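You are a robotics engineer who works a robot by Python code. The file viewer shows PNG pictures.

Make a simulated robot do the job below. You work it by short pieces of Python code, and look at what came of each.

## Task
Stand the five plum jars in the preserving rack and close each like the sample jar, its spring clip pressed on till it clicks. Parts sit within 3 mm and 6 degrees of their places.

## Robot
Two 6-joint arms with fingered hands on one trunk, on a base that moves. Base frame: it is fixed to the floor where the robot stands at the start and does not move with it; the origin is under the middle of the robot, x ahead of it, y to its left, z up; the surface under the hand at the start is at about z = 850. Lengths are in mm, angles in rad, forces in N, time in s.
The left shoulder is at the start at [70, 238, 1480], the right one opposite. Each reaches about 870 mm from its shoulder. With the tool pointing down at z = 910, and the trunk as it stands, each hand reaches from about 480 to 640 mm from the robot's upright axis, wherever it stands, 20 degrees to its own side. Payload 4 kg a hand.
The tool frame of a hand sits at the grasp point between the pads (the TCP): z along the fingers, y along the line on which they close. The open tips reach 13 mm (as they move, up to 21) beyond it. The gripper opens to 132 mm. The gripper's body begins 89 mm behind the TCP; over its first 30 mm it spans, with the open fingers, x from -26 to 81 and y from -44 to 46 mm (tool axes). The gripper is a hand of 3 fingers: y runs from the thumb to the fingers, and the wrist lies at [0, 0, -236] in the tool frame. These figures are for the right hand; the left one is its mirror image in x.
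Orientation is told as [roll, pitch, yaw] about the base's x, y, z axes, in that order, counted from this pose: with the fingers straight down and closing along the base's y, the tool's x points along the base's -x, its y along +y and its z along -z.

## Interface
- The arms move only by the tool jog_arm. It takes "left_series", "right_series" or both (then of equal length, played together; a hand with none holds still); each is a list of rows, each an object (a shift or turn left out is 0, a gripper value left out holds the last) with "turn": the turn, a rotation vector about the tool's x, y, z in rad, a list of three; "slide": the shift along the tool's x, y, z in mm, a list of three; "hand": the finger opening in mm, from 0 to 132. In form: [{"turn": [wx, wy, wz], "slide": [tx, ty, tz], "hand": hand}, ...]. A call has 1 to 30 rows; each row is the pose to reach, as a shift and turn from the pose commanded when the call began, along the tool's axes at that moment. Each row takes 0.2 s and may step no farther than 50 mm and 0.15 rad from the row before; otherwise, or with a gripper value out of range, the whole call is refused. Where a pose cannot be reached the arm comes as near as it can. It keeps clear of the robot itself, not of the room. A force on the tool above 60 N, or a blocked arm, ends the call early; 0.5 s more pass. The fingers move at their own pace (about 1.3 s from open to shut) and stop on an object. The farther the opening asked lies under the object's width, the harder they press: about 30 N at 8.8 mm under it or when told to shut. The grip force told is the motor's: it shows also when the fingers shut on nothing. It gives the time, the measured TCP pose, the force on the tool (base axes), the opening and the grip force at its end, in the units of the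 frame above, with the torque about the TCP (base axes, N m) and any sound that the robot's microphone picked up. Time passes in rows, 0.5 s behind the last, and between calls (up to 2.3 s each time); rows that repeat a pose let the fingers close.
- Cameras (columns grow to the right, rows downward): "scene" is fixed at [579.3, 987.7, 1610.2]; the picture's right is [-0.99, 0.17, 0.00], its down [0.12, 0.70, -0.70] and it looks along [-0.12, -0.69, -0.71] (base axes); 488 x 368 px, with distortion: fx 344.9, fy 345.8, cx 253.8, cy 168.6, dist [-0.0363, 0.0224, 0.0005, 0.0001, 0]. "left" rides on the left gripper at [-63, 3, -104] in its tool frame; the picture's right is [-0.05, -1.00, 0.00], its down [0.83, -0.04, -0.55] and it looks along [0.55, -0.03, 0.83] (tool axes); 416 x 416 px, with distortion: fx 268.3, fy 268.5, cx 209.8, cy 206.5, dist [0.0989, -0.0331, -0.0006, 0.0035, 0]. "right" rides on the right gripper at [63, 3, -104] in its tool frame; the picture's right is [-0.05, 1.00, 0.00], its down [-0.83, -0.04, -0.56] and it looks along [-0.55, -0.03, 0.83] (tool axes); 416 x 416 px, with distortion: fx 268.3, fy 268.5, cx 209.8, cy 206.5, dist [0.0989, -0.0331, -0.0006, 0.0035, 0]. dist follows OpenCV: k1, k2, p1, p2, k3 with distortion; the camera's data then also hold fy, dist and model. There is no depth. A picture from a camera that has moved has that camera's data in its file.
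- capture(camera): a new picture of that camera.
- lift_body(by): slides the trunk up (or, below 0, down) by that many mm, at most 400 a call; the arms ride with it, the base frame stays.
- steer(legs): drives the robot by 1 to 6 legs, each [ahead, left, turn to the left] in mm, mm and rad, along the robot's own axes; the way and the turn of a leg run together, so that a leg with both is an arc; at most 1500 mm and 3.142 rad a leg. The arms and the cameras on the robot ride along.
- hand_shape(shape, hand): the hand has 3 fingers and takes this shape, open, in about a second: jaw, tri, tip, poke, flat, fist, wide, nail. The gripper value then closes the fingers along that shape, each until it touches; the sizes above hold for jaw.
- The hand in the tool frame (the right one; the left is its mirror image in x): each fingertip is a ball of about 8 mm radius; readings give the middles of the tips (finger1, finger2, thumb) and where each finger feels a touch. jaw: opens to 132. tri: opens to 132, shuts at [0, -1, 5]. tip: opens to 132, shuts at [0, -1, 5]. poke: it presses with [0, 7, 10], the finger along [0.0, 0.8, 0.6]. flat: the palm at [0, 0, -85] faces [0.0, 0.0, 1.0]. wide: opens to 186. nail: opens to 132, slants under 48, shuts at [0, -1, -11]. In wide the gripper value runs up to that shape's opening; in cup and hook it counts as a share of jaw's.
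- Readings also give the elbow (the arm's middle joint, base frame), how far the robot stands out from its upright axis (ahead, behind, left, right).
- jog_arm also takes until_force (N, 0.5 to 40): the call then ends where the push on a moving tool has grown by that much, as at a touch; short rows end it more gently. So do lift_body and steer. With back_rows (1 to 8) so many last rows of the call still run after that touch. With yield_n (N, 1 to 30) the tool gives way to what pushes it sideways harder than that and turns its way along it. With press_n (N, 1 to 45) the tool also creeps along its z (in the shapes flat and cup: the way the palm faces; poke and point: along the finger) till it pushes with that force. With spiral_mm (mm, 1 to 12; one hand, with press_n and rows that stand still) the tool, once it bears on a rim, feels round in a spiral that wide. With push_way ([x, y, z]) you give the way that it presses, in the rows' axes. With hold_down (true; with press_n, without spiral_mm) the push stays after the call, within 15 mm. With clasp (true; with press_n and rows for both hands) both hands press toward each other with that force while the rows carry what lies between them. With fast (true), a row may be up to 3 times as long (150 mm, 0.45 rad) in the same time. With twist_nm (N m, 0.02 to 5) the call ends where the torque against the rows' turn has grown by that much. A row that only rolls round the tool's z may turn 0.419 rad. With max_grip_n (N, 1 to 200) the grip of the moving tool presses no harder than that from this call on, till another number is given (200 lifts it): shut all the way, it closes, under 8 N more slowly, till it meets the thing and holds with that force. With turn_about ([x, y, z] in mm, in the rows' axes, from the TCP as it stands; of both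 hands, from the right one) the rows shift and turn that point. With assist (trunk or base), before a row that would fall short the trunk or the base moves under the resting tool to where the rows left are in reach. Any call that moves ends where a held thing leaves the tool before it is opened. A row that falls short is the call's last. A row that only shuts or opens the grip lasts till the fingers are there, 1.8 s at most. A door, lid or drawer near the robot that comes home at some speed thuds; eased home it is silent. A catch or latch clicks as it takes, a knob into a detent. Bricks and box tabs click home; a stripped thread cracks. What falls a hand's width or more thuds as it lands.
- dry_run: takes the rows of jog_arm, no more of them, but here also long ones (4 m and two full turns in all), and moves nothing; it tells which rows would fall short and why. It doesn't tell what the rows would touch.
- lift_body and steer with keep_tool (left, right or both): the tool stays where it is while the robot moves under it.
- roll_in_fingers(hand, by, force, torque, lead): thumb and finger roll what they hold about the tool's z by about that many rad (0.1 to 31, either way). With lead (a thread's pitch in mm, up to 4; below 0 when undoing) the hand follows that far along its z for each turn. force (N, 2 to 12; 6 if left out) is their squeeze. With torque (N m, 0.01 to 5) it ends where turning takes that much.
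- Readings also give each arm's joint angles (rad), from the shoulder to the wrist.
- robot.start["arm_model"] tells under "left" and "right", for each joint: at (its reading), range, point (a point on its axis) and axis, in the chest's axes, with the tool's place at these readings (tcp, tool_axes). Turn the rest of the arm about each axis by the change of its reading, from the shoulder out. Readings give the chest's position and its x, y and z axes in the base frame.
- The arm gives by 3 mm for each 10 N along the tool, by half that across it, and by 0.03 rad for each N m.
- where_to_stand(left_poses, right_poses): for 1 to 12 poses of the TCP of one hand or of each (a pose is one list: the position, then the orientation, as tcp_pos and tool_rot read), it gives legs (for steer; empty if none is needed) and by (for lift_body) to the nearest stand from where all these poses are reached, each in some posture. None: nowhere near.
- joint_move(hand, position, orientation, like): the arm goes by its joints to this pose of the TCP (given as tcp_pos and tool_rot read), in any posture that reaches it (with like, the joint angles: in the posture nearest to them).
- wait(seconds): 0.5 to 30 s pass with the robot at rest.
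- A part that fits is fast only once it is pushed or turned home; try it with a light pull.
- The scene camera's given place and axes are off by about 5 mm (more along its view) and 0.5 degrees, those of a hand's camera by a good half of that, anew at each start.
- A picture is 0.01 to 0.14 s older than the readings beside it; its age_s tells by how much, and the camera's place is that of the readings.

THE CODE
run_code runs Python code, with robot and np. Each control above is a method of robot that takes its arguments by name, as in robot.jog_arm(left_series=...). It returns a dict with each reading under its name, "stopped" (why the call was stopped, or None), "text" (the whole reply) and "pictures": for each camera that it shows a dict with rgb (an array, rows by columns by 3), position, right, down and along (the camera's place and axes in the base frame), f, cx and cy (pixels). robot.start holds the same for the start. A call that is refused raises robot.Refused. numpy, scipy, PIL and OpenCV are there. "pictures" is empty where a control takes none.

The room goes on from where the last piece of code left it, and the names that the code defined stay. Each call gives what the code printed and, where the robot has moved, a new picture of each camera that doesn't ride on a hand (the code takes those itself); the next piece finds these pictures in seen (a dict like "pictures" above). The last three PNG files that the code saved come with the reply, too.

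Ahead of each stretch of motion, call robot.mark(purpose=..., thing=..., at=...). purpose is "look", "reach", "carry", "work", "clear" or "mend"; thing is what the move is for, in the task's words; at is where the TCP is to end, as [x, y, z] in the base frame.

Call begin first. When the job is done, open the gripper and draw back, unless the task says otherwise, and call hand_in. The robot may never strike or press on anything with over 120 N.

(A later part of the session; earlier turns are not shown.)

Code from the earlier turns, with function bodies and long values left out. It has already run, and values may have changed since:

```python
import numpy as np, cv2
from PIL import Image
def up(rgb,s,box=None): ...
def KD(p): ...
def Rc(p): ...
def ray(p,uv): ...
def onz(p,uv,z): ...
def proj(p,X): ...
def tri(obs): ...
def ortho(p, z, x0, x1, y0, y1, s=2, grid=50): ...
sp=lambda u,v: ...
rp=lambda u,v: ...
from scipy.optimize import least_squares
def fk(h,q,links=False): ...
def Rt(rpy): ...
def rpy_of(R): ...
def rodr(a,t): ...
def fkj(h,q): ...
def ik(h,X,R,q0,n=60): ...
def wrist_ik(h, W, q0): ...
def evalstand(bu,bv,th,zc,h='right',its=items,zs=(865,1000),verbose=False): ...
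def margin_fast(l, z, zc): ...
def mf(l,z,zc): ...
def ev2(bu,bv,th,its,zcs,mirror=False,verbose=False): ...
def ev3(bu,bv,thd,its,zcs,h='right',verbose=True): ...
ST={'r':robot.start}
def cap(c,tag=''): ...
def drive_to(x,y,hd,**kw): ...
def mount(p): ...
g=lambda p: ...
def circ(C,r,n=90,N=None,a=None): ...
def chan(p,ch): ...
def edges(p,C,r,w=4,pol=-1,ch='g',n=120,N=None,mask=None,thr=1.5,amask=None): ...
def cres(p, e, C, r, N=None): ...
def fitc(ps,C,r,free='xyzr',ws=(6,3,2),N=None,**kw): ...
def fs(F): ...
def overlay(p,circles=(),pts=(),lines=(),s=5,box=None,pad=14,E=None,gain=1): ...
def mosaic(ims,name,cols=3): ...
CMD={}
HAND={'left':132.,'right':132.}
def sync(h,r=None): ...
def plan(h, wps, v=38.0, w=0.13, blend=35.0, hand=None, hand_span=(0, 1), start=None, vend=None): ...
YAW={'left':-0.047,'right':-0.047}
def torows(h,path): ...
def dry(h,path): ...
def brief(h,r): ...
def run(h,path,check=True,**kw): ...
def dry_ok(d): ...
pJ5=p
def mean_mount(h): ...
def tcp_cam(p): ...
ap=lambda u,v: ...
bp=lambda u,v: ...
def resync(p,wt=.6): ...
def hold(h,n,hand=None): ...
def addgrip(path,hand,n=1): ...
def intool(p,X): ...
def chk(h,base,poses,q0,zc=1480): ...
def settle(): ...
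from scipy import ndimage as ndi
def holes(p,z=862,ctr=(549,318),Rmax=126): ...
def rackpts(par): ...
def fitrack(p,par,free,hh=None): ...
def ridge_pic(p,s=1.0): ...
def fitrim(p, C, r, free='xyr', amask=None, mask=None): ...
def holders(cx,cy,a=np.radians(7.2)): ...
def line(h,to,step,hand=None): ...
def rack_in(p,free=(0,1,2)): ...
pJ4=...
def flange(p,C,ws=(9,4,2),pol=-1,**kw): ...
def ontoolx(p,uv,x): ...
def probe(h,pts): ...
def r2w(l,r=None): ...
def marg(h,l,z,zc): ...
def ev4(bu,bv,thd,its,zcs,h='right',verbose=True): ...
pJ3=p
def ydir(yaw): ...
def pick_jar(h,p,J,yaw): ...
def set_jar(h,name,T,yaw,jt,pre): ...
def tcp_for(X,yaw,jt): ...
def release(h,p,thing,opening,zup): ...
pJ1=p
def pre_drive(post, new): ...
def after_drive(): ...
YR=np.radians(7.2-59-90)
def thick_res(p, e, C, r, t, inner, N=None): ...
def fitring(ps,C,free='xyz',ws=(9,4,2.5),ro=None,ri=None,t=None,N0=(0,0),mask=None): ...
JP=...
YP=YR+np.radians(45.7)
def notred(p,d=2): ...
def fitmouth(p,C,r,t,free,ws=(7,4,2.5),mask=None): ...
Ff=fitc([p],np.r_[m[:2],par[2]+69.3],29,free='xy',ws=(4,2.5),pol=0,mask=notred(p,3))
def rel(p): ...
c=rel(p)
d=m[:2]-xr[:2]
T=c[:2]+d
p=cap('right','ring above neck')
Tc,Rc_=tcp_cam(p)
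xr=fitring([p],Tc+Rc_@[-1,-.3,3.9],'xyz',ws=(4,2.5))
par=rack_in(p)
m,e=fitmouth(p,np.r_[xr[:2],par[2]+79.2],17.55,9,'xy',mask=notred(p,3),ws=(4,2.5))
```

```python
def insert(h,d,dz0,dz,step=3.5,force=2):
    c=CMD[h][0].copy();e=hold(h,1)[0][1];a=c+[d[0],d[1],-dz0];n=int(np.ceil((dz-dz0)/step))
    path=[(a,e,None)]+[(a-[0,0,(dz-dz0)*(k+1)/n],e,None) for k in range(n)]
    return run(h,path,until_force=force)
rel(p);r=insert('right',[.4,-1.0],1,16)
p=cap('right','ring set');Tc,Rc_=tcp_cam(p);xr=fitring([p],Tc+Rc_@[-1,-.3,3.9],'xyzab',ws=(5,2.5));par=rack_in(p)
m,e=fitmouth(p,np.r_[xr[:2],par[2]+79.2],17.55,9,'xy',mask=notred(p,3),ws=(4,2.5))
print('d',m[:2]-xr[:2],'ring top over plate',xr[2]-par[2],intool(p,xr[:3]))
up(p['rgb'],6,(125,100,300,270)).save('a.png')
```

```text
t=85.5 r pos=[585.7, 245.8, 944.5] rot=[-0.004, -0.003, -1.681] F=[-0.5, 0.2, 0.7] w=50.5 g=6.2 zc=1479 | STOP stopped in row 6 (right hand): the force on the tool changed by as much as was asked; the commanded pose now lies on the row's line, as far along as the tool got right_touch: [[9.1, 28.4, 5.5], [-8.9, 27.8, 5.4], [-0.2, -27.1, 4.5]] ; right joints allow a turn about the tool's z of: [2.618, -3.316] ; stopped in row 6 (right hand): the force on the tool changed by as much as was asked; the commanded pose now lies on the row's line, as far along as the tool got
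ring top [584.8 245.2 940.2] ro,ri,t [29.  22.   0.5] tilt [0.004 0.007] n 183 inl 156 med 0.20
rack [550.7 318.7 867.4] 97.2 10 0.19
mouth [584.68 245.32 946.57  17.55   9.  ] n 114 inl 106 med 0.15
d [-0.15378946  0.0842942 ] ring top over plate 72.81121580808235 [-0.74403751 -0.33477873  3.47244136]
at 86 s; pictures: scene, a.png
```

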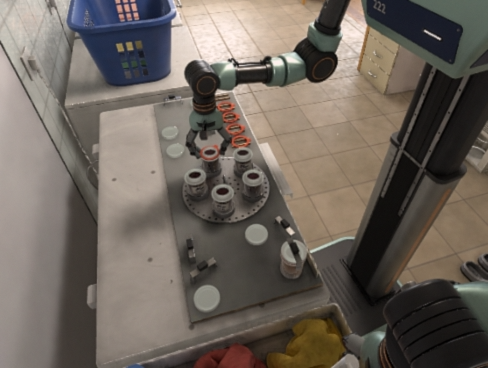

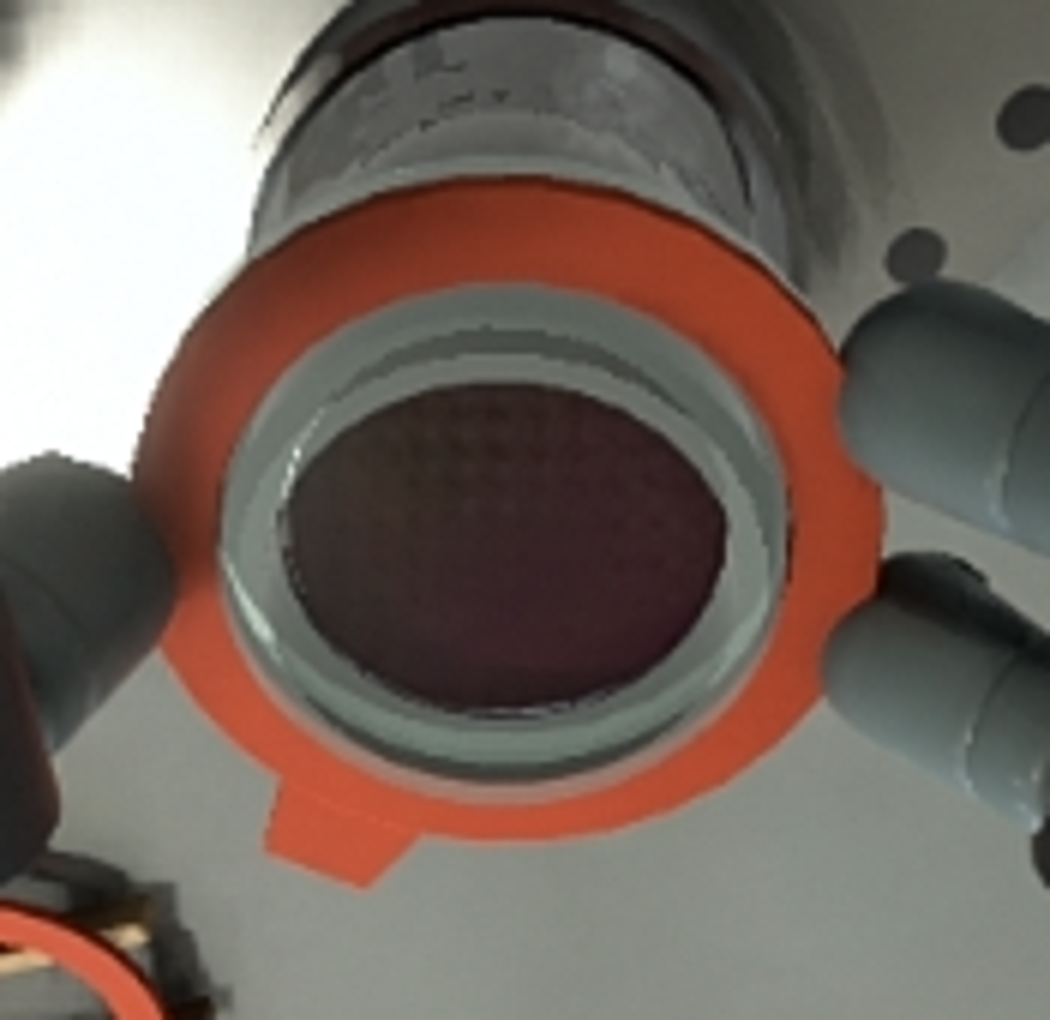

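```python
RG={'R4':(508.3,-75),'R3':(499.7,-7.3),'R2':(491.2,60.3),'R1':(482.6,127.8)}
JO={'H1':np.array([.9,.2]),'H2':np.array([-.7,.6]),'H3':np.array([1.3,-.4]),'H4':np.array([0,.7]),'H5':np.array([-.7,.1])}
def ring_fetch(name,c,via=()):
    h='right';X=RG[name]
    robot.mark(purpose='reach',thing='rubber ring',at=[X[0],X[1],875])
    pre=[((c[0],c[1],982),None)] if c is not None else []
    mid=np.array(X)+(np.array(CMD[h][0][:2])-X)*0.3
    r=run(h,plan(h,pre+list(via)+[((mid[0],mid[1],965),YR+.2),((X[0],X[1],900),YR)],blend=[18]*len(pre)+[50]*(1+len(via)),hand=63))
    p=cap(h,name+' hover');x=fitring([p],(X[0],X[1],870),'xyz');up(p['rgb'],2).save('a.png')
    assert np.linalg.norm(x[:2]-X)<6 and abs(x[2]-870.3)<3
    rel(p);T=tcp_for(x[:3],YR,np.array([-.7,.2,0]));z=x[2]+3.9+.6
    path=plan(h,[((T[0],T[1],888),YR),((T[0],T[1],z),YR)],blend=5,v=14)
    r=run(h,addgrip(addgrip(path,None),40),max_grip_n=6)
    p=cap(h,name+' grip');xx=fitring([p],x[:3]+[0,0,1],'xyzab');rt=intool(p,xx[:3]);print('in tool',rt.round(1))
    assert 48<r[h+'_gripper_width']<58 and np.abs(xx[6:]).max()<.06
    return p,rt
def ring_measure(jar,rt):
    p=cap('right','ring at '+jar);Tc,Rc_=tcp_cam(p);xr=fitring([p],Tc+Rc_@rt,'xyzab',ws=(5,2.5));par=rack_in(p)
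    J=holders(*par[:2])[jar]+JO[jar]
    m,e=fitmouth(p,np.r_[J,par[2]+79.2],17.55,9,'xy',mask=notred(p,3),ws=(4,2.5))
    print('d mouth',(m[:2]-xr[:2]).round(1),'d holes',(J-xr[:2]).round(1),'ring top over plate %.1f'%(xr[2]-par[2]),intool(p,xr[:3]).round(1))
    Image.fromarray(overlay(p,[(m[:3],17.55),(m[:3]-[0,0,9],17.55),(xr[:3],29)],s=4,box=(100,60,320,280))).save('b.png')
    return p,m[:2]-xr[:2],xr[2]-par[2],J-xr[:2]
def ring_carry(p,rt,jar):
    c=rel(p);T=tcp_for(JP[jar],YP,rt)
    robot.mark(purpose='carry',thing='rubber ring',at=[float(T[0]),float(T[1]),944])
    mid=c[:2]+(T-c[:2])*.4
    r=run('right',plan('right',[((c[0],c[1],915),None),((mid[0],mid[1],982),YP-.35),((T[0],T[1],982),YP),((T[0],T[1],960),YP)],blend=[22,50,14]))
    return ring_measure(jar,rt)
c=release('right',p,'rubber ring',64,0)
p,rt=ring_fetch('R4',c)
p,d,hz,dh=ring_carry(p,rt,'H1')
```

```text
t=86.7 r pos=[586.8, 245.2, 942.5] rot=[-0.004, -0.003, -1.681] F=[-0.1, -0.1, 0.4] w=63.3 g=0.1 zc=1479  right_mean force: [-0.13, 0.03, 0.25] ; right joints allow a turn about the tool's z of: [2.618, -3.316]
t=90.2 r pos=[511.2, -75.5, 898.2] rot=[0.001, 0.008, -2.473] F=[0.2, -0.8, -0.6] w=62.8 g=0.0 zc=1480  right joints allow a turn about the tool's z of: [1.92, -4.014]
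ring top [508.7 -73.8 870.5] ro,ri,t [29.  22.   0.5] tilt [0. 0.] n 232 inl 232 med 0.11
t=92.2 r pos=[507.3, -73.9, 876.1] rot=[0.001, 0.008, -2.473] F=[0.8, -0.5, 1.3] w=51.5 g=5.9 zc=1480  right_mean force: [0.09, 0.1, -0.02] ; right_touch: [[6.9, 27.5, 4.7], [-8.3, 28.5, 5.2], [-0.3, -26.6, 6.2]] ; right joints allow a turn about the tool's z of: [1.92, -3.84]
ring top [507.9 -73.3 871.1] ro,ri,t [29.  22.   0.5] tilt [0.007 0.04 ] n 219 inl 211 med 0.15
in tool [-0.5 -0.6  5.7]
t=94.7 r pos=[580.7, 159.9, 980.8] rot=[0.005, 0.006, -1.917] F=[-0.2, -0.5, 0.1] w=34.9 g=6.0 zc=1480 | STOP stopped in row 11 (right hand): the held thing left the tool; the commanded pose is now the measured one right joints allow a turn about the tool's z of: [2.269, -3.665] ; stopped in row 11 (right hand): the held thing left the tool; the commanded pose is now the measured one
ring top [ 614.8  192.  1079.6] ro,ri,t [29.  22.   0.5] tilt [-1.143 -0.687] n 2 inl 2 med 0.00
rack [550.3 318.8 867.9] 97.2 8 0.15
mouth [600.02 199.87 947.11  17.55   9.  ] n 10 inl 6 med 0.41
d mouth [-14.8   7.8] d holes [ 17.7 137.2] ring top over plate 211.7 [ 41.4  22.7 -97.3]
at 95 s; pictures: scene, a.png, b.png
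```

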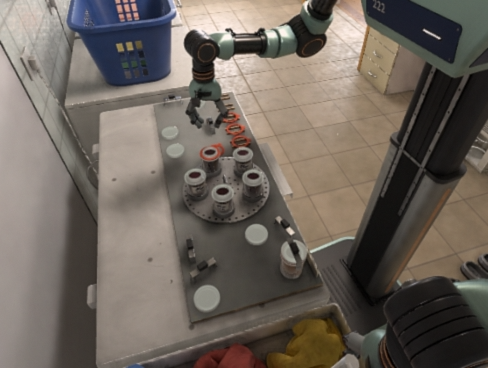

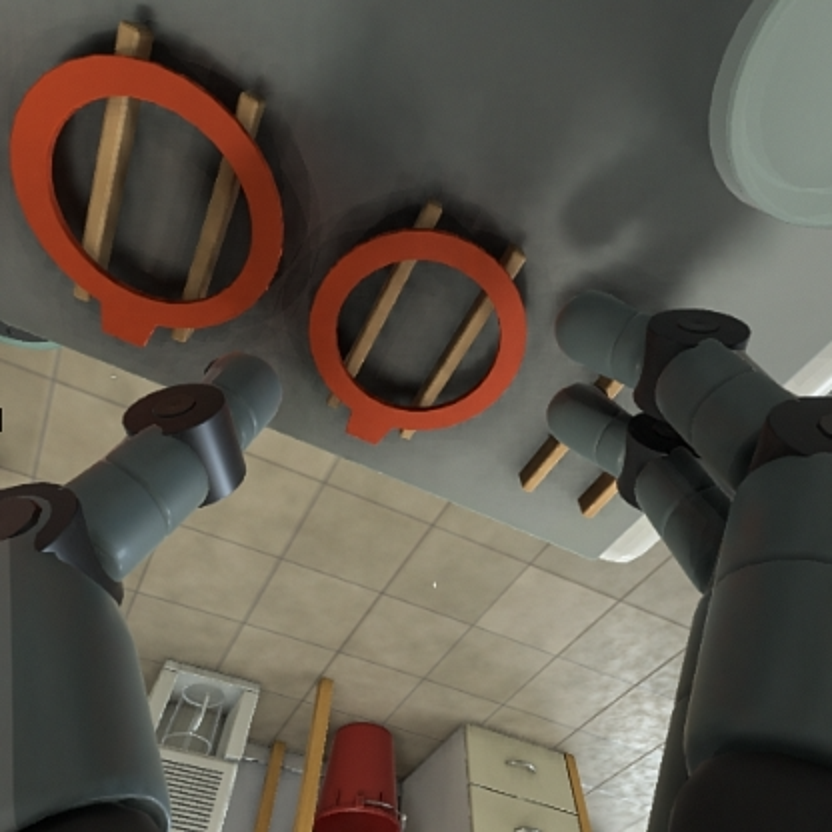

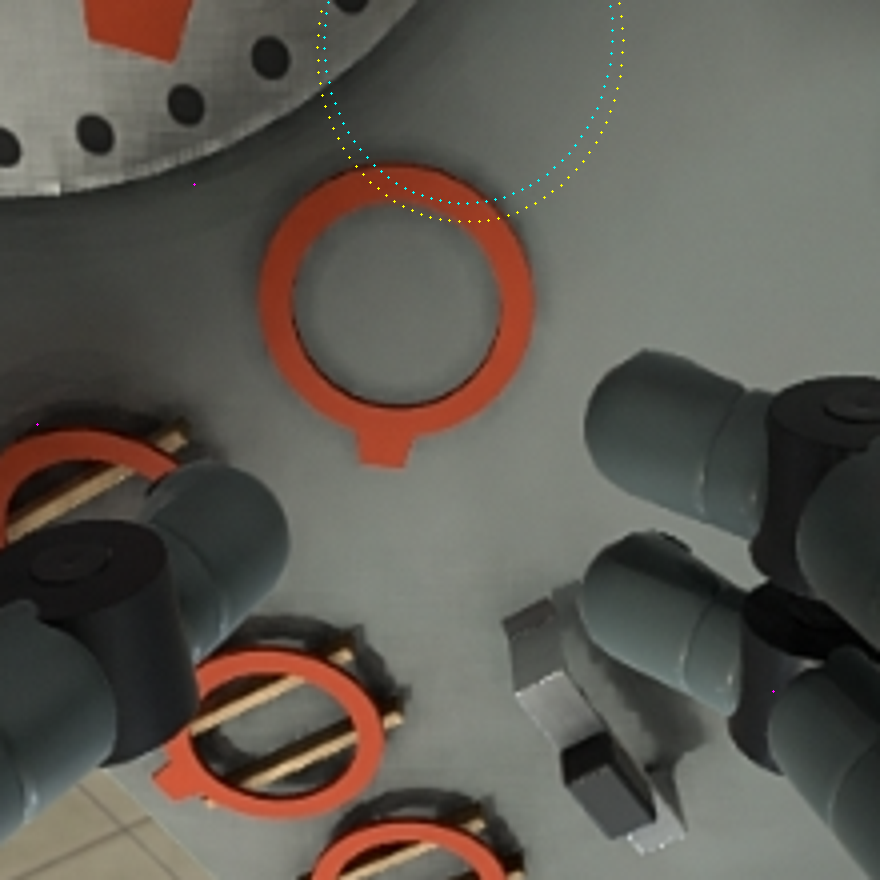

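```python
pDrop=p;up(p['rgb'],2.5).save('r.png')
C=onz(p,(199,134),864);print(C)
xd=fitring([p],C,'xyz');xd=fitring([p],C,'xyzab')
Image.fromarray(ortho(p,xd[2],480,660,60,260,4.5,grid=20)).save('a.png')
for n in['R1','R2','R3']:
    try: fitring([p],np.r_[RG[n],870.5],'xy')
    except Exception as ex: print(n,ex)
print(ST['r']['text'])
```

```text
[567.62525865 154.13364187 864.        ]
ring top [566.  151.3 863.3] ro,ri,t [29.  22.   0.5] tilt [0. 0.] n 233 inl 232 med 0.11
ring top [566.7 152.6 862.2] ro,ri,t [29.  22.   0.5] tilt [0.356 0.625] n 234 inl 222 med 0.19
ring top [481.3 129.5 870.5] ro,ri,t [29.  22.   0.5] tilt [0. 0.] n 94 inl 94 med 0.08
ring top [489.9  60.8 870.5] ro,ri,t [29.  22.   0.5] tilt [0. 0.] n 209 inl 205 med 0.12
ring top [498.6  -8.  870.5] ro,ri,t [29.  22.   0.5] tilt [0. 0.] n 234 inl 233 med 0.12
t: 94.7
left_tcp_pos: [410.5, 905.9, 1061.5]
left_tool_rot: [0.006, -0.01, 0.246]
left_ft_force: [-0.3, 0.6, 0.2]
left_wrist_torque: [0.01, 0.0, -0.02]
left_gripper_width: 74.6
left_grip_force: 0.1
left_shape: jaw
left_fingertips: [[-11.5, 46.1, 5.0], [12.0, 45.7, 5.1], [0.1, -47.6, 4.4]]
left_joint angles: [0.075, 0.702, 0.0, 1.815, -2.417, 1.822, -1.41]
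left_elbow: [100.6, 859.9, 1233.9]
right_tcp_pos: [580.7, 159.9, 980.8]
right_tool_rot: [0.005, 0.006, -1.917]
right_ft_force: [-0.2, -0.5, 0.1]
right_wrist_torque: [0.03, -0.01, 0.0]
right_gripper_width: 34.9
right_grip_force: 6.0
right_shape: jaw
right_fingertips: [[12.3, 25.4, 5.0], [-11.5, 25.0, 5.1], [-0.9, -23.3, 2.3]]
right_joint angles: [-0.021, 0.415, 0.0, 1.801, 0.422, -1.752, 0.691]
right_elbow: [278.4, 64.3, 1187.7]
right joints allow a turn about the tool's z of: [2.269, -3.665]
trunk travel left (down, up): [-926.0, 14.0]
robot x, y, heading: [93.8, 400.9, 0.249]
stands out: [517.0, 270.0, 515.0, 433.0]
chest position: [96.7, 397.3, 1480.3]
chest axes: [[0.9688, 0.2477, -0.0008], [-0.2477, 0.9688, 0.0013], [0.0011, -0.0011, 1.0]]
stopped in row 11 (right hand): the held thing left the tool; the commanded pose is now the measured one
at 95 s; pictures: r.png, a.png
```

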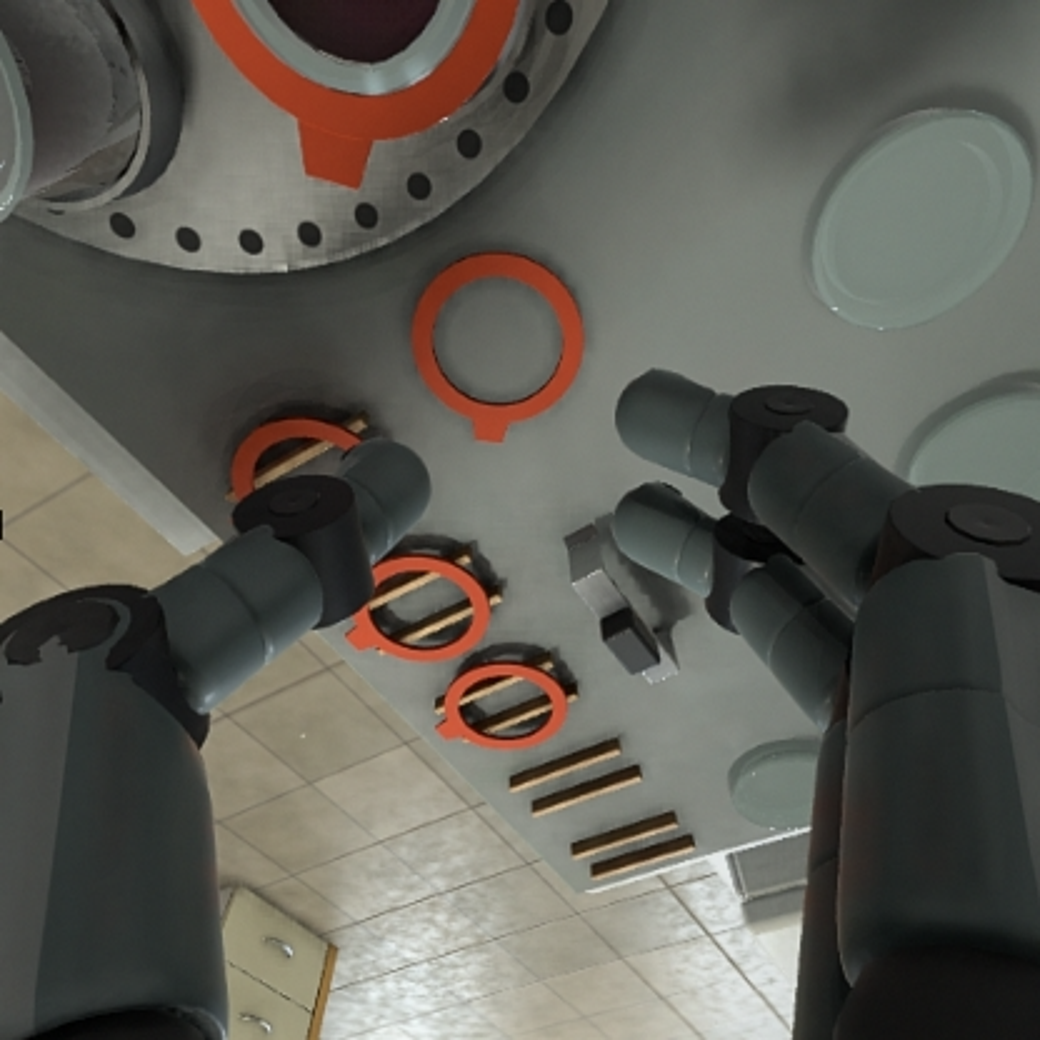

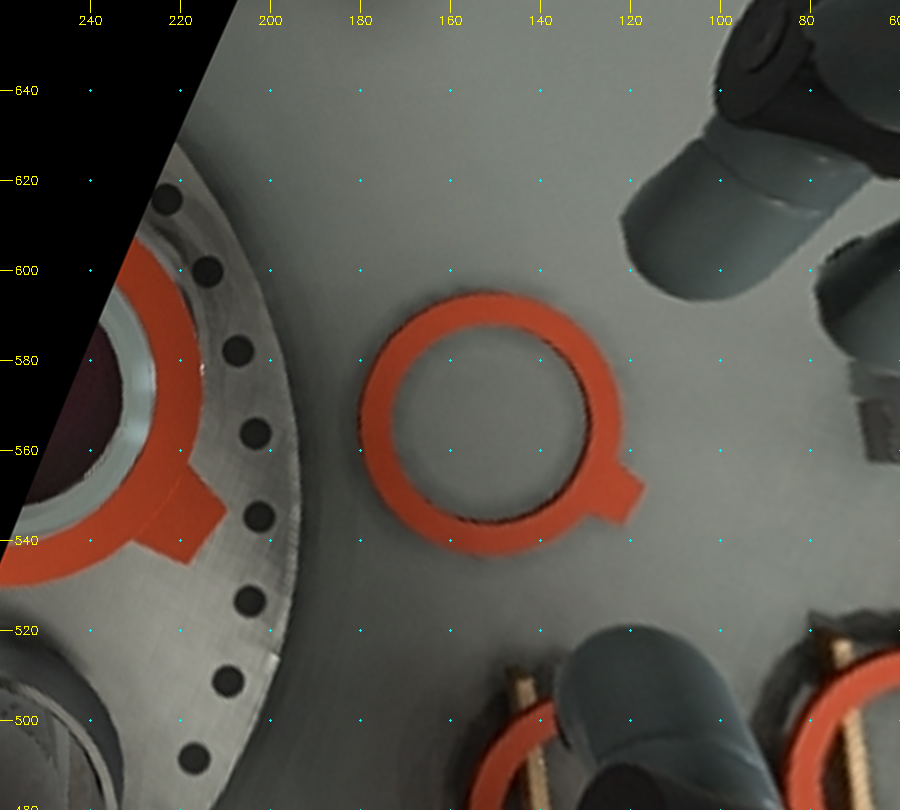

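```python
xd=fitring([pDrop],(566,151.3,863.3),'xyz')
spot=xd[:2]+25.5*ydir(YR);print(spot)
robot.mark(purpose='mend',thing='rubber ring',at=[float(spot[0]),float(spot[1]),866])
r=robot.hand_shape(shape='nail',hand='right');ST['r']=r;brief('right',r);print(r['right_fingertips'])
rel(pDrop);YAW['right']=-1.917
r=run('right',plan('right',[((spot[0],spot[1],965),YR+.2),((spot[0],spot[1],895),YR)],blend=25,v=26,hand=18));print(r['right_fingertips'])
p=cap('right','nail hover');up(p['rgb'],2.5).save('r.png');xd=fitring([p],xd[:3],'xyz')
```

```text
ring top [566.  151.3 863.3] ro,ri,t [29.  22.   0.5] tilt [0. 0.] n 233 inl 232 med 0.10
[581.80252522 131.30070161]
t=95.6 r pos=[580.9, 160.6, 980.9] rot=[0.003, 0.004, -1.919] F=[-0.4, 0.7, -0.6] w=132.0 g=0.0 zc=1479  
[[12.1, 73.1, 5.5], [-11.8, 73.4, 5.8], [-0.8, -70.9, 5.9]]
t=97.5 r pos=[582.0, 131.4, 895.0] rot=[-0.001, -0.002, -2.48] F=[0.0, -0.5, 0.8] w=25.2 g=0.1 zc=1479  right joints allow a turn about the tool's z of: [1.745, -4.014]
[[11.3, 18.9, -11.5], [-12.7, 19.8, -10.6], [0.2, -28.1, -12.4]]
ring top [566.1 152.3 861.4] ro,ri,t [29.  22.   0.5] tilt [0. 0.] n 212 inl 209 med 0.13
at 98 s; pictures: scene, r.png
```

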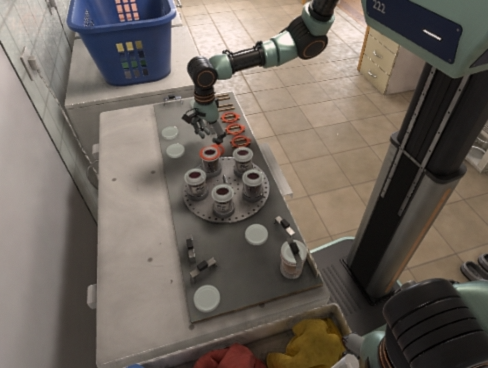

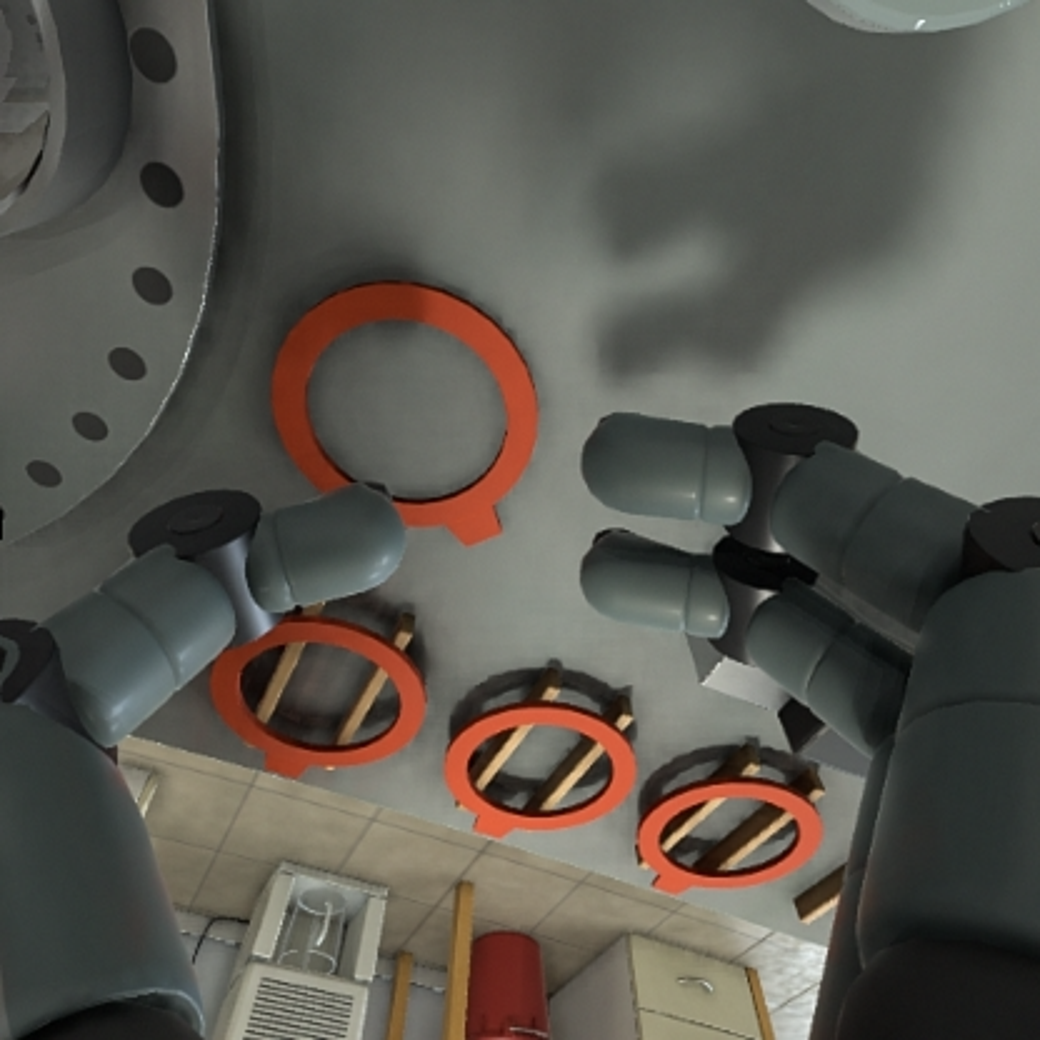

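```python
r=settle();brief('right',r);print(r['right_fingertips'])
p=cap('right','nail hover2');pN=p
up(p['rgb'],9,(120,150,270,265)).save('a.png')
xd=fitring([p],xd[:3],'xyz');print(tcp_cam(p)[0],intool(p,xd[:3]))
T_,R_=tcp_cam(p)
for t in r['right_fingertips']: print(t,proj(p,T_+R_@np.array(t)).round(1))
```

```text
t=98.3 r pos=[581.9, 131.5, 895.2] rot=[0.001, -0.002, -2.478] F=[-0.3, -0.1, 0.7] w=19.4 g=0.0 zc=1479  right_mean force: [-0.04, -0.49, -0.15]
[[12.1, 17.3, -10.3], [-11.7, 16.3, -11.0], [0.0, -20.3, -11.8]]
ring top [566.2 152.3 861.5] ro,ri,t [29.  22.   0.5] tilt [0. 0.] n 201 inl 199 med 0.10
[582.4105017  131.88870627 893.78695508] [ -0.10074362 -26.08331517  32.29316212]
[12.1, 17.3, -10.3] [252.  180.4]
[-11.7, 16.3, -11.0] [248.  229.2]
[0.0, -20.3, -11.8] [161.1 211.9]
at 98 s; pictures: scene, a.png
```

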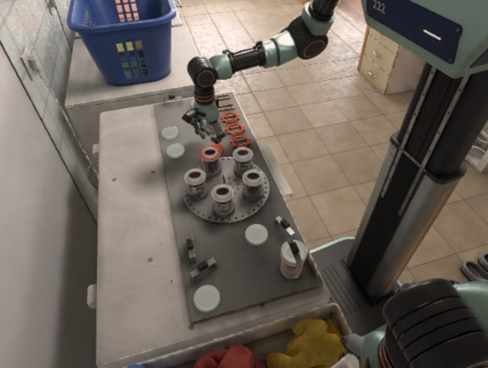

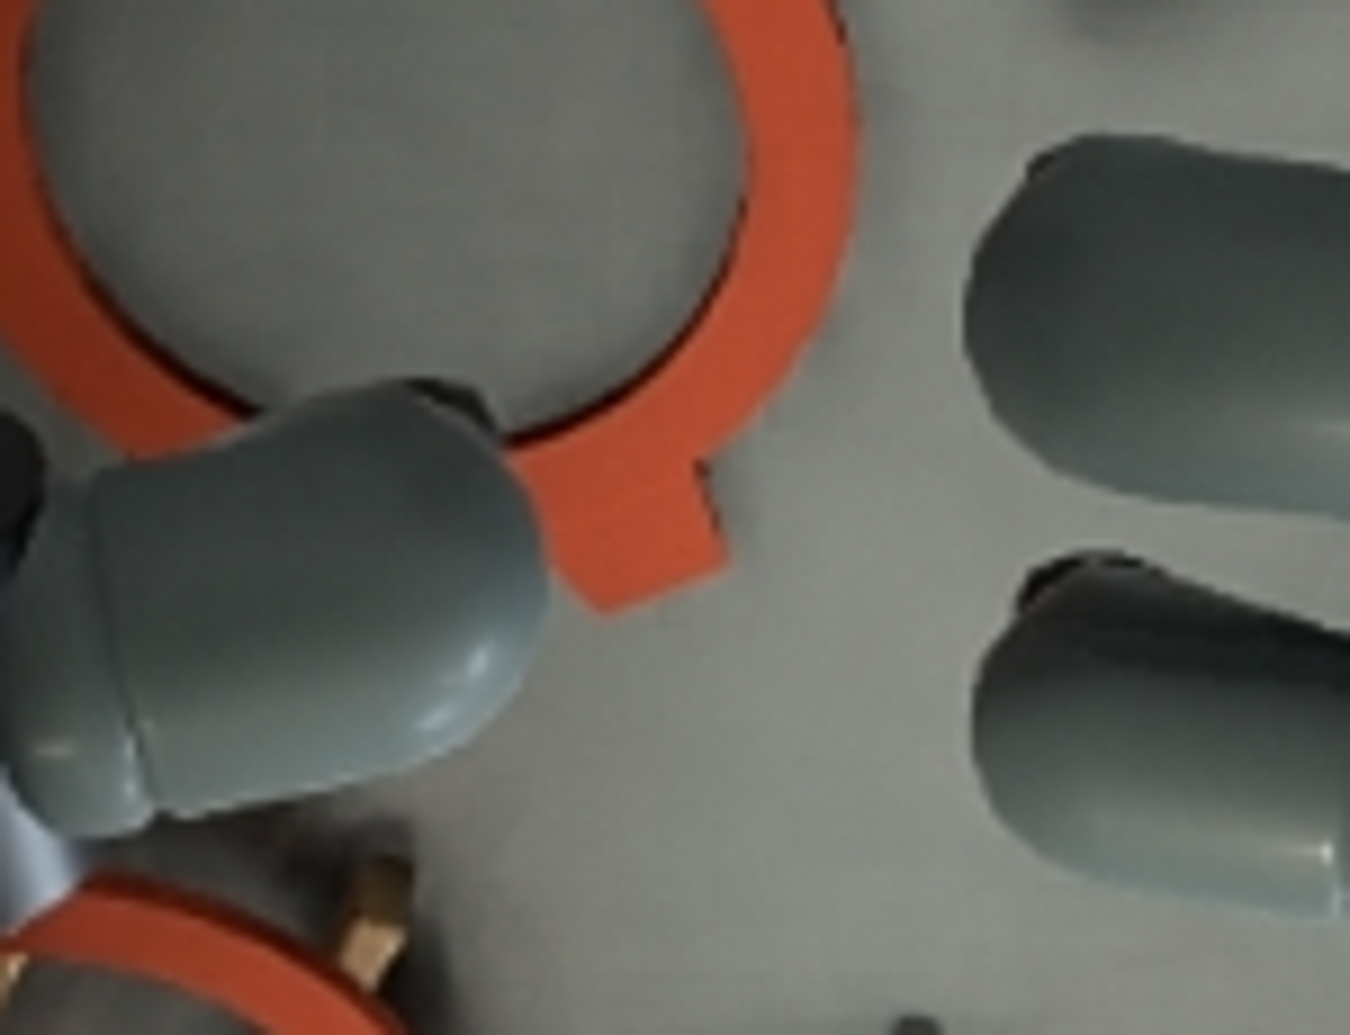

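```python
rel(pN);T=tcp_for(xd[:3],YR,np.array([-.5,-27.3,0]));print(T)
r=run('right',plan('right',[((T[0],T[1],880),YR),((T[0],T[1],866),YR)],blend=5,v=14))
r=run('right',hold('right',4),press_n=3,check=False);print(r['right_fingertips'])
p=cap('right','nail down');up(p['rgb'],4,(70,90,330,300)).save('a.png');xq=fitring([p],xd[:3],'xyz');print(intool(p,xq[:3]),tcp_cam(p)[0])
```

```text
[583.46699973 131.16682351]
t=100.0 r pos=[584.8, 130.4, 866.5] rot=[0.001, -0.002, -2.478] F=[0.9, 0.4, -0.1] w=18.4 g=0.1 zc=1479  right joints allow a turn about the tool's z of: [1.92, -4.014]
t=101.3 r pos=[584.3, 129.6, 861.9] rot=[-0.001, -0.002, -2.478] F=[0.4, -0.4, 0.6] w=18.4 g=0.0 zc=1479  right_mean force: [0.14, -0.07, -0.04] ; right joints allow a turn about the tool's z of: [1.92, -4.014]
[[12.1, 17.3, -10.3], [-12.7, 17.0, -10.6], [0.3, -18.2, -11.7]]
ring top [565.9 153.7 862.9] ro,ri,t [29.  22.   0.5] tilt [0. 0.] n 176 inl 159 med 0.13
[  0.42685434 -28.81548524  -0.75053834] [583.34893306 130.72233199 862.19778078]
at 101 s; pictures: scene, a.png
```

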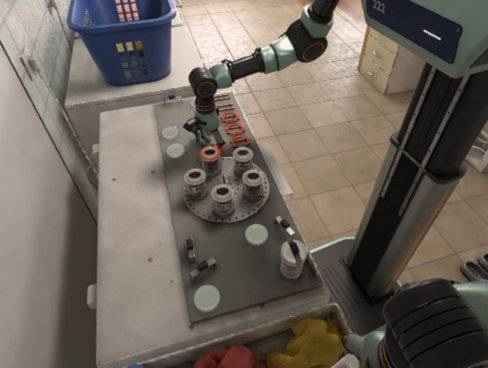

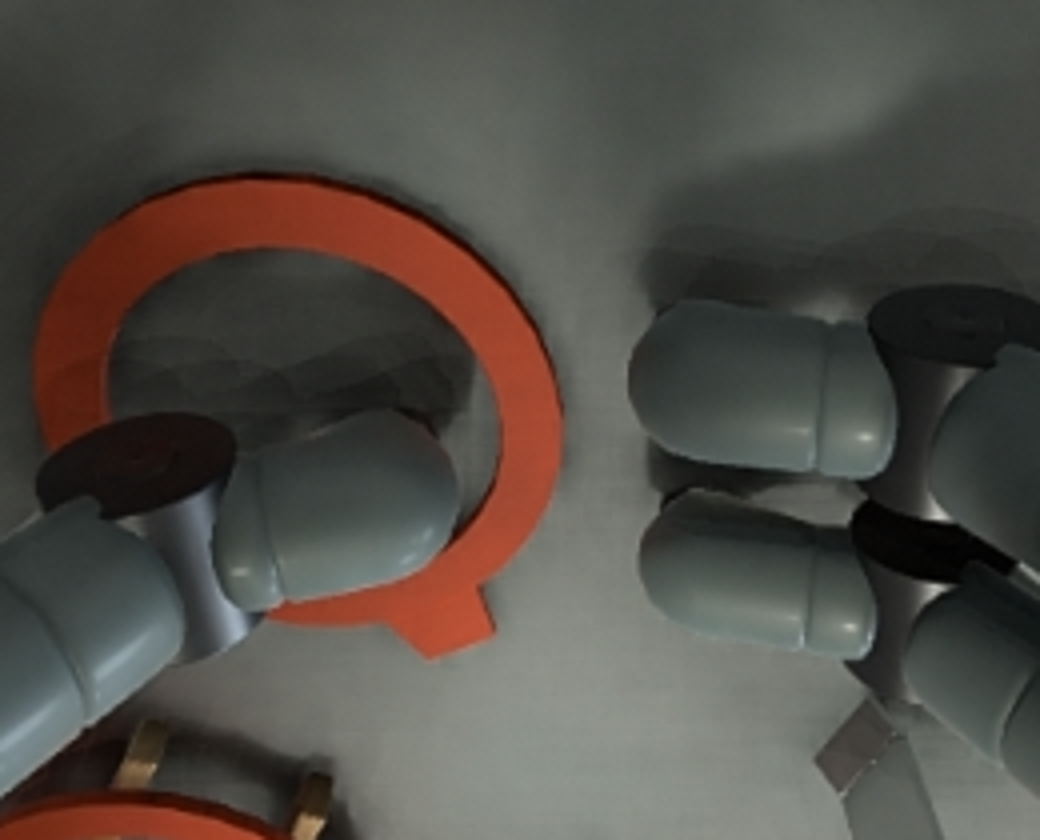

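```python
c=rel(p);e=hold('right',1)[0][1];a=c+np.r_[-2*ydir(YR)+[-.6,-.5],0]
r=run('right',[(a,e,None)]*7,press_n=3,check=False);print(r['right_fingertips'])
if r['right_ft_force'][2]>1.5:
    r=run('right',hold('right',7,0),press_n=3,max_grip_n=5,check=False);print(r['right_fingertips'])
p=cap('right','nail shut');up(p['rgb'],4,(70,90,330,300)).save('a.png');xq=fitring([p],xd[:3],'xyzab');print(intool(p,xq[:3]),tcp_cam(p)[0])
```

```text
t=103.1 r pos=[581.6, 131.9, 857.1] rot=[0.003, -0.002, -2.478] F=[-1.4, -0.3, 4.7] w=18.5 g=0.0 zc=1479  right_mean force: [-0.4, -0.09, 1.33] ; right_touch: [[11.4, 17.4, -3.1], [-11.5, 16.5, -3.2], [0.0, -17.3, -3.7]] ; right joints allow a turn about the tool's z of: [1.92, -4.014]
[[12.1, 17.3, -10.3], [-12.7, 17.0, -10.6], [0.3, -18.2, -11.7]]
t=104.7 r pos=[583.0, 130.6, 857.3] rot=[0.002, -0.002, -2.478] F=[0.7, 0.1, 2.0] w=0.5 g=4.9 zc=1479  right_mean force: [0.19, -0.28, 3.33] ; right_touch: [[8.4, 3.5, -4.5], [-8.9, 2.9, -4.5], [-2.3, -4.7, -4.4]] ; right joints allow a turn about the tool's z of: [1.92, -4.014]
[[12.1, 7.0, -10.3], [-11.9, 6.9, -12.2], [-0.2, -10.1, -11.8]]
ring top [566.6 152.8 858.5] ro,ri,t [29.  22.   0.5] tilt [1.975 0.213] n 114 inl 79 med 0.31
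[  1.37413448 -26.76274613  -1.81713169] [582.0276692  130.83904546 856.72388693]
at 105 s; pictures: scene, a.png
```

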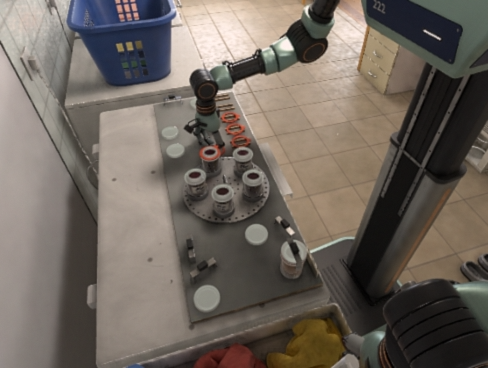

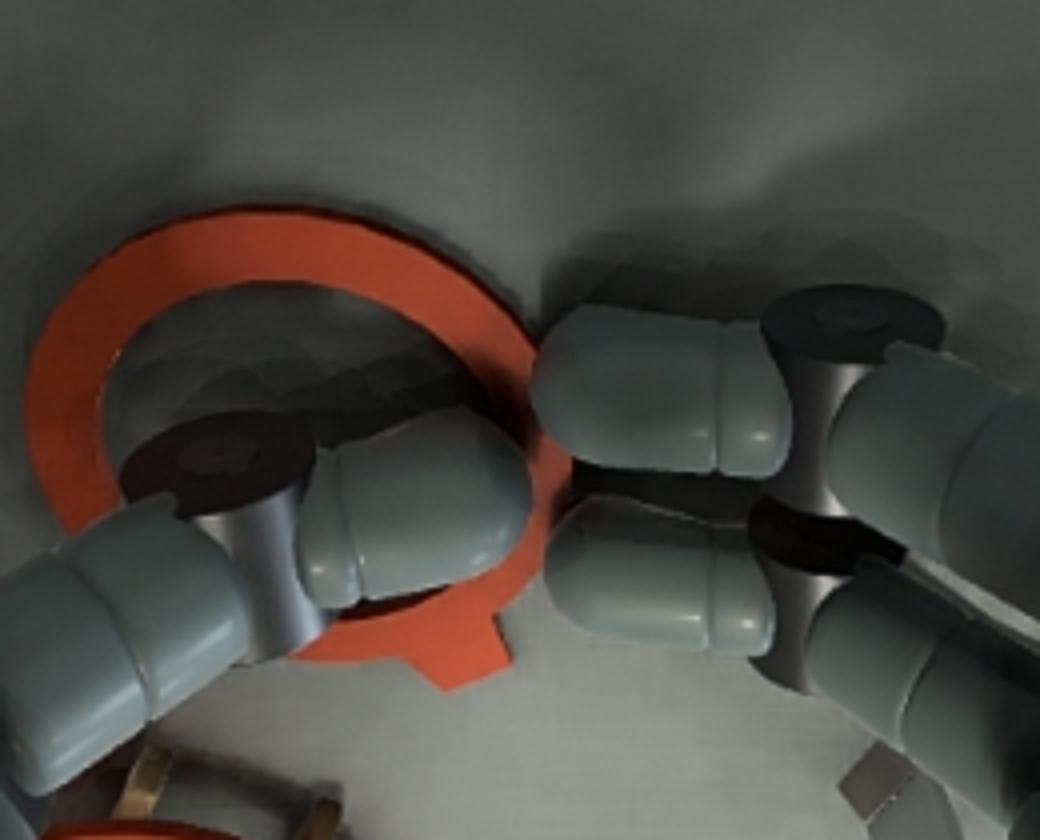

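```python
c=rel(p)
r=run('right',line('right',c+[0,0,24],8),check=False);print(r['right_fingertips'])
p=cap('right','nail lift');up(p['rgb'],4,(50,60,310,300)).save('a.png')
```

```text
t=105.7 r pos=[580.5, 130.9, 879.4] rot=[0.002, -0.002, -2.478] F=[0.5, 0.6, 0.3] w=0.2 g=5.2 zc=1479  right_touch: [[6.7, 0.9, -3.6], [-7.0, 0.9, -3.8], [-0.8, -5.1, -3.9]] ; right joints allow a turn about the tool's z of: [1.745, -4.014]
[[12.1, 7.0, -10.3], [-11.9, 6.9, -12.2], [-0.2, -10.1, -11.8]]
at 106 s; pictures: scene, a.png
```

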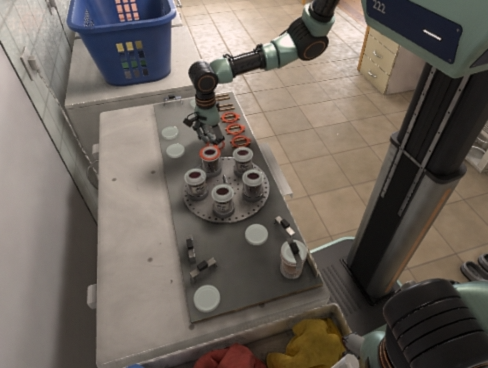

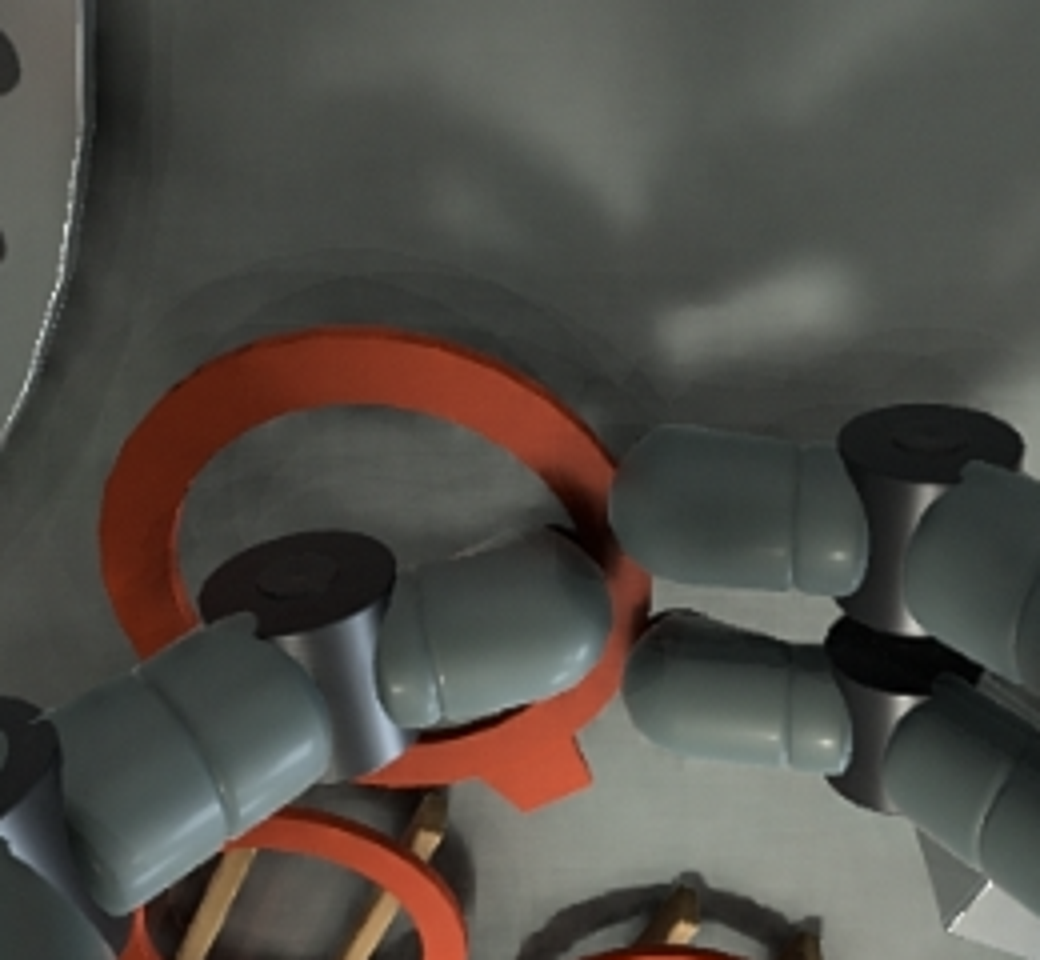

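```python
Tc,Rc_=tcp_cam(p);xq=fitring([p],Tc+Rc_@[0,-27.5,-5],'xyz');rtn=intool(p,xq[:3]);print(rtn)
c=rel(p);T=tcp_for((509.3,-75.3),YR,rtn);zt=870.5+rtn[2];print(T,zt)
robot.mark(purpose='mend',thing='rubber ring',at=[float(T[0]),float(T[1]),float(zt)])
r=run('right',plan('right',[((c[0]-12,c[1]-10,910),None),((T[0]+3,T[1]+35,908),None),((T[0],T[1],zt+9),None)],blend=20,v=26))
p=cap('right','over sticks');up(p['rgb'],2.5).save('r.png')
Tc,Rc_=tcp_cam(p);xq=fitring([p],Tc+Rc_@rtn,'xyz');print(intool(p,xq[:3]))
Image.fromarray(ortho(p,867.5,460,560,-130,30,5,grid=20)).save('a.png')
```

```text
ring top [564.4 152.  887.1] ro,ri,t [29.  22.   0.5] tilt [0. 0.] n 154 inl 112 med 0.39
[ -0.3698995  -27.35779922  -7.28335848]
[526.50898079 -96.57056614] 863.2166415237627
t=108.6 r pos=[525.7, -97.2, 871.3] rot=[0.0, 0.001, -2.479] F=[0.4, 0.2, 0.0] w=0.2 g=4.9 zc=1480  right_touch: [[7.0, 1.3, -3.4], [-7.1, 0.7, -2.6], [-1.8, -5.1, -3.1]] ; right joints allow a turn about the tool's z of: [2.094, -3.84]
ring top [506.8 -74.6 876.3] ro,ri,t [29.  22.   0.5] tilt [0. 0.] n 113 inl 55 med 0.74
[-1.75794425e-02 -2.84902269e+01 -4.35300198e+00]
at 109 s; pictures: scene, r.png, a.png
```

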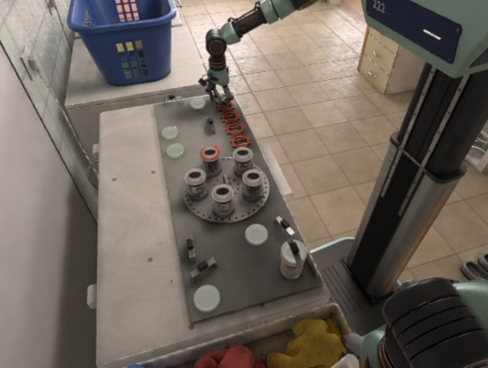

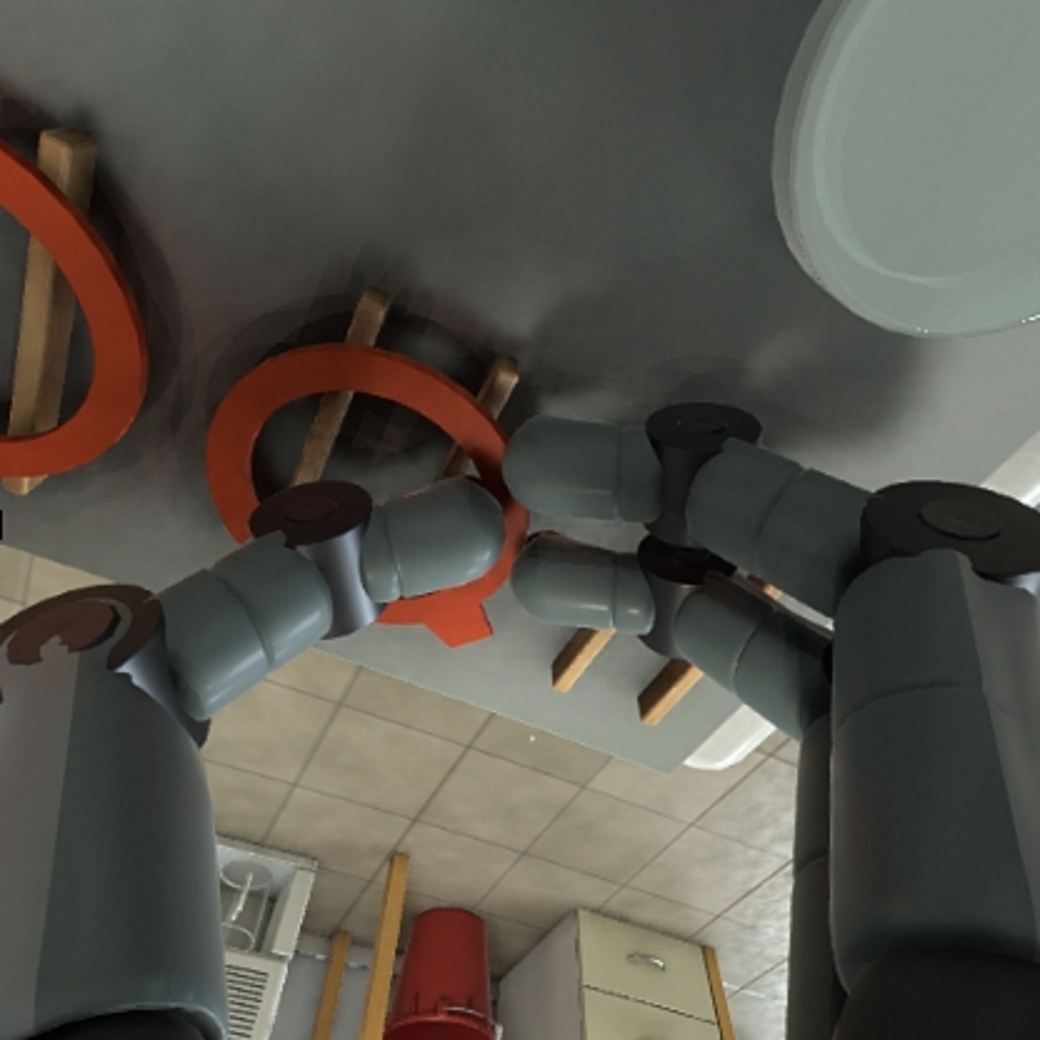

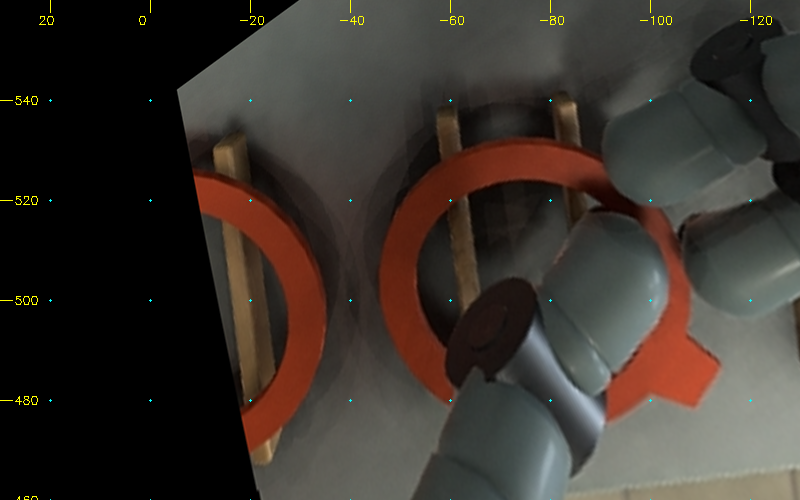

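```python
rel(p);r=insert('right',[2,-.7],1.5,10,step=2.5,force=2)
c=CMD['right'][0].copy()
r=run('right',hold('right',1,13),check=False)
r=run('right',plan('right',[((c[0],c[1],c[2]+22),None),((509,-75,902),None)],blend=10,v=20))
r=robot.hand_shape(shape='jaw',hand='right');ST['r']=r;brief('right',r);HAND['right']=132
p=cap('right','R4 again');up(p['rgb'],2.5).save('r.png');x=fitring([p],(509,-75,870.5),'xyz')
Image.fromarray(ortho(p,869,460,560,-130,30,5,grid=20)).save('a.png')
```

```text
t=110.1 r pos=[528.6, -97.8, 864.5] rot=[0.002, -0.001, -2.479] F=[0.0, 1.2, 1.1] w=0.2 g=4.2 zc=1480 | STOP stopped in row 5 (right hand): the force on the tool changed by as much as was asked; the commanded pose now lies on the row's line, as far along as the tool got right_touch: [[7.1, 1.0, -4.1], [-7.4, 0.9, -2.5], [-2.0, -5.4, -2.8]] ; right joints allow a turn about the tool's z of: [2.094, -3.84] ; stopped in row 5 (right hand): the force on the tool changed by as much as was asked; the commanded pose now lies on the row's line, as far along as the tool got
t=111.8 r pos=[528.4, -97.9, 864.3] rot=[0.002, -0.001, -2.479] F=[-1.2, -0.4, -0.1] w=12.7 g=0.0 zc=1480  right_mean force: [-0.12, -0.14, 0.27] ; right joints allow a turn about the tool's z of: [2.094, -3.84]
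t=113.3 r pos=[509.3, -73.5, 902.0] rot=[0.001, -0.002, -2.478] F=[-0.4, -0.2, 0.0] w=12.7 g=0.0 zc=1480  right joints allow a turn about the tool's z of: [1.92, -4.014]
t=114.2 r pos=[509.3, -73.0, 902.0] rot=[-0.001, -0.002, -2.478] F=[0.4, -0.5, -0.2] w=123.5 g=0.1 zc=1480  
ring top [510.4 -73.9 871. ] ro,ri,t [29.  22.   0.5] tilt [0. 0.] n 233 inl 231 med 0.10
at 114 s; pictures: scene, r.png, a.png
```

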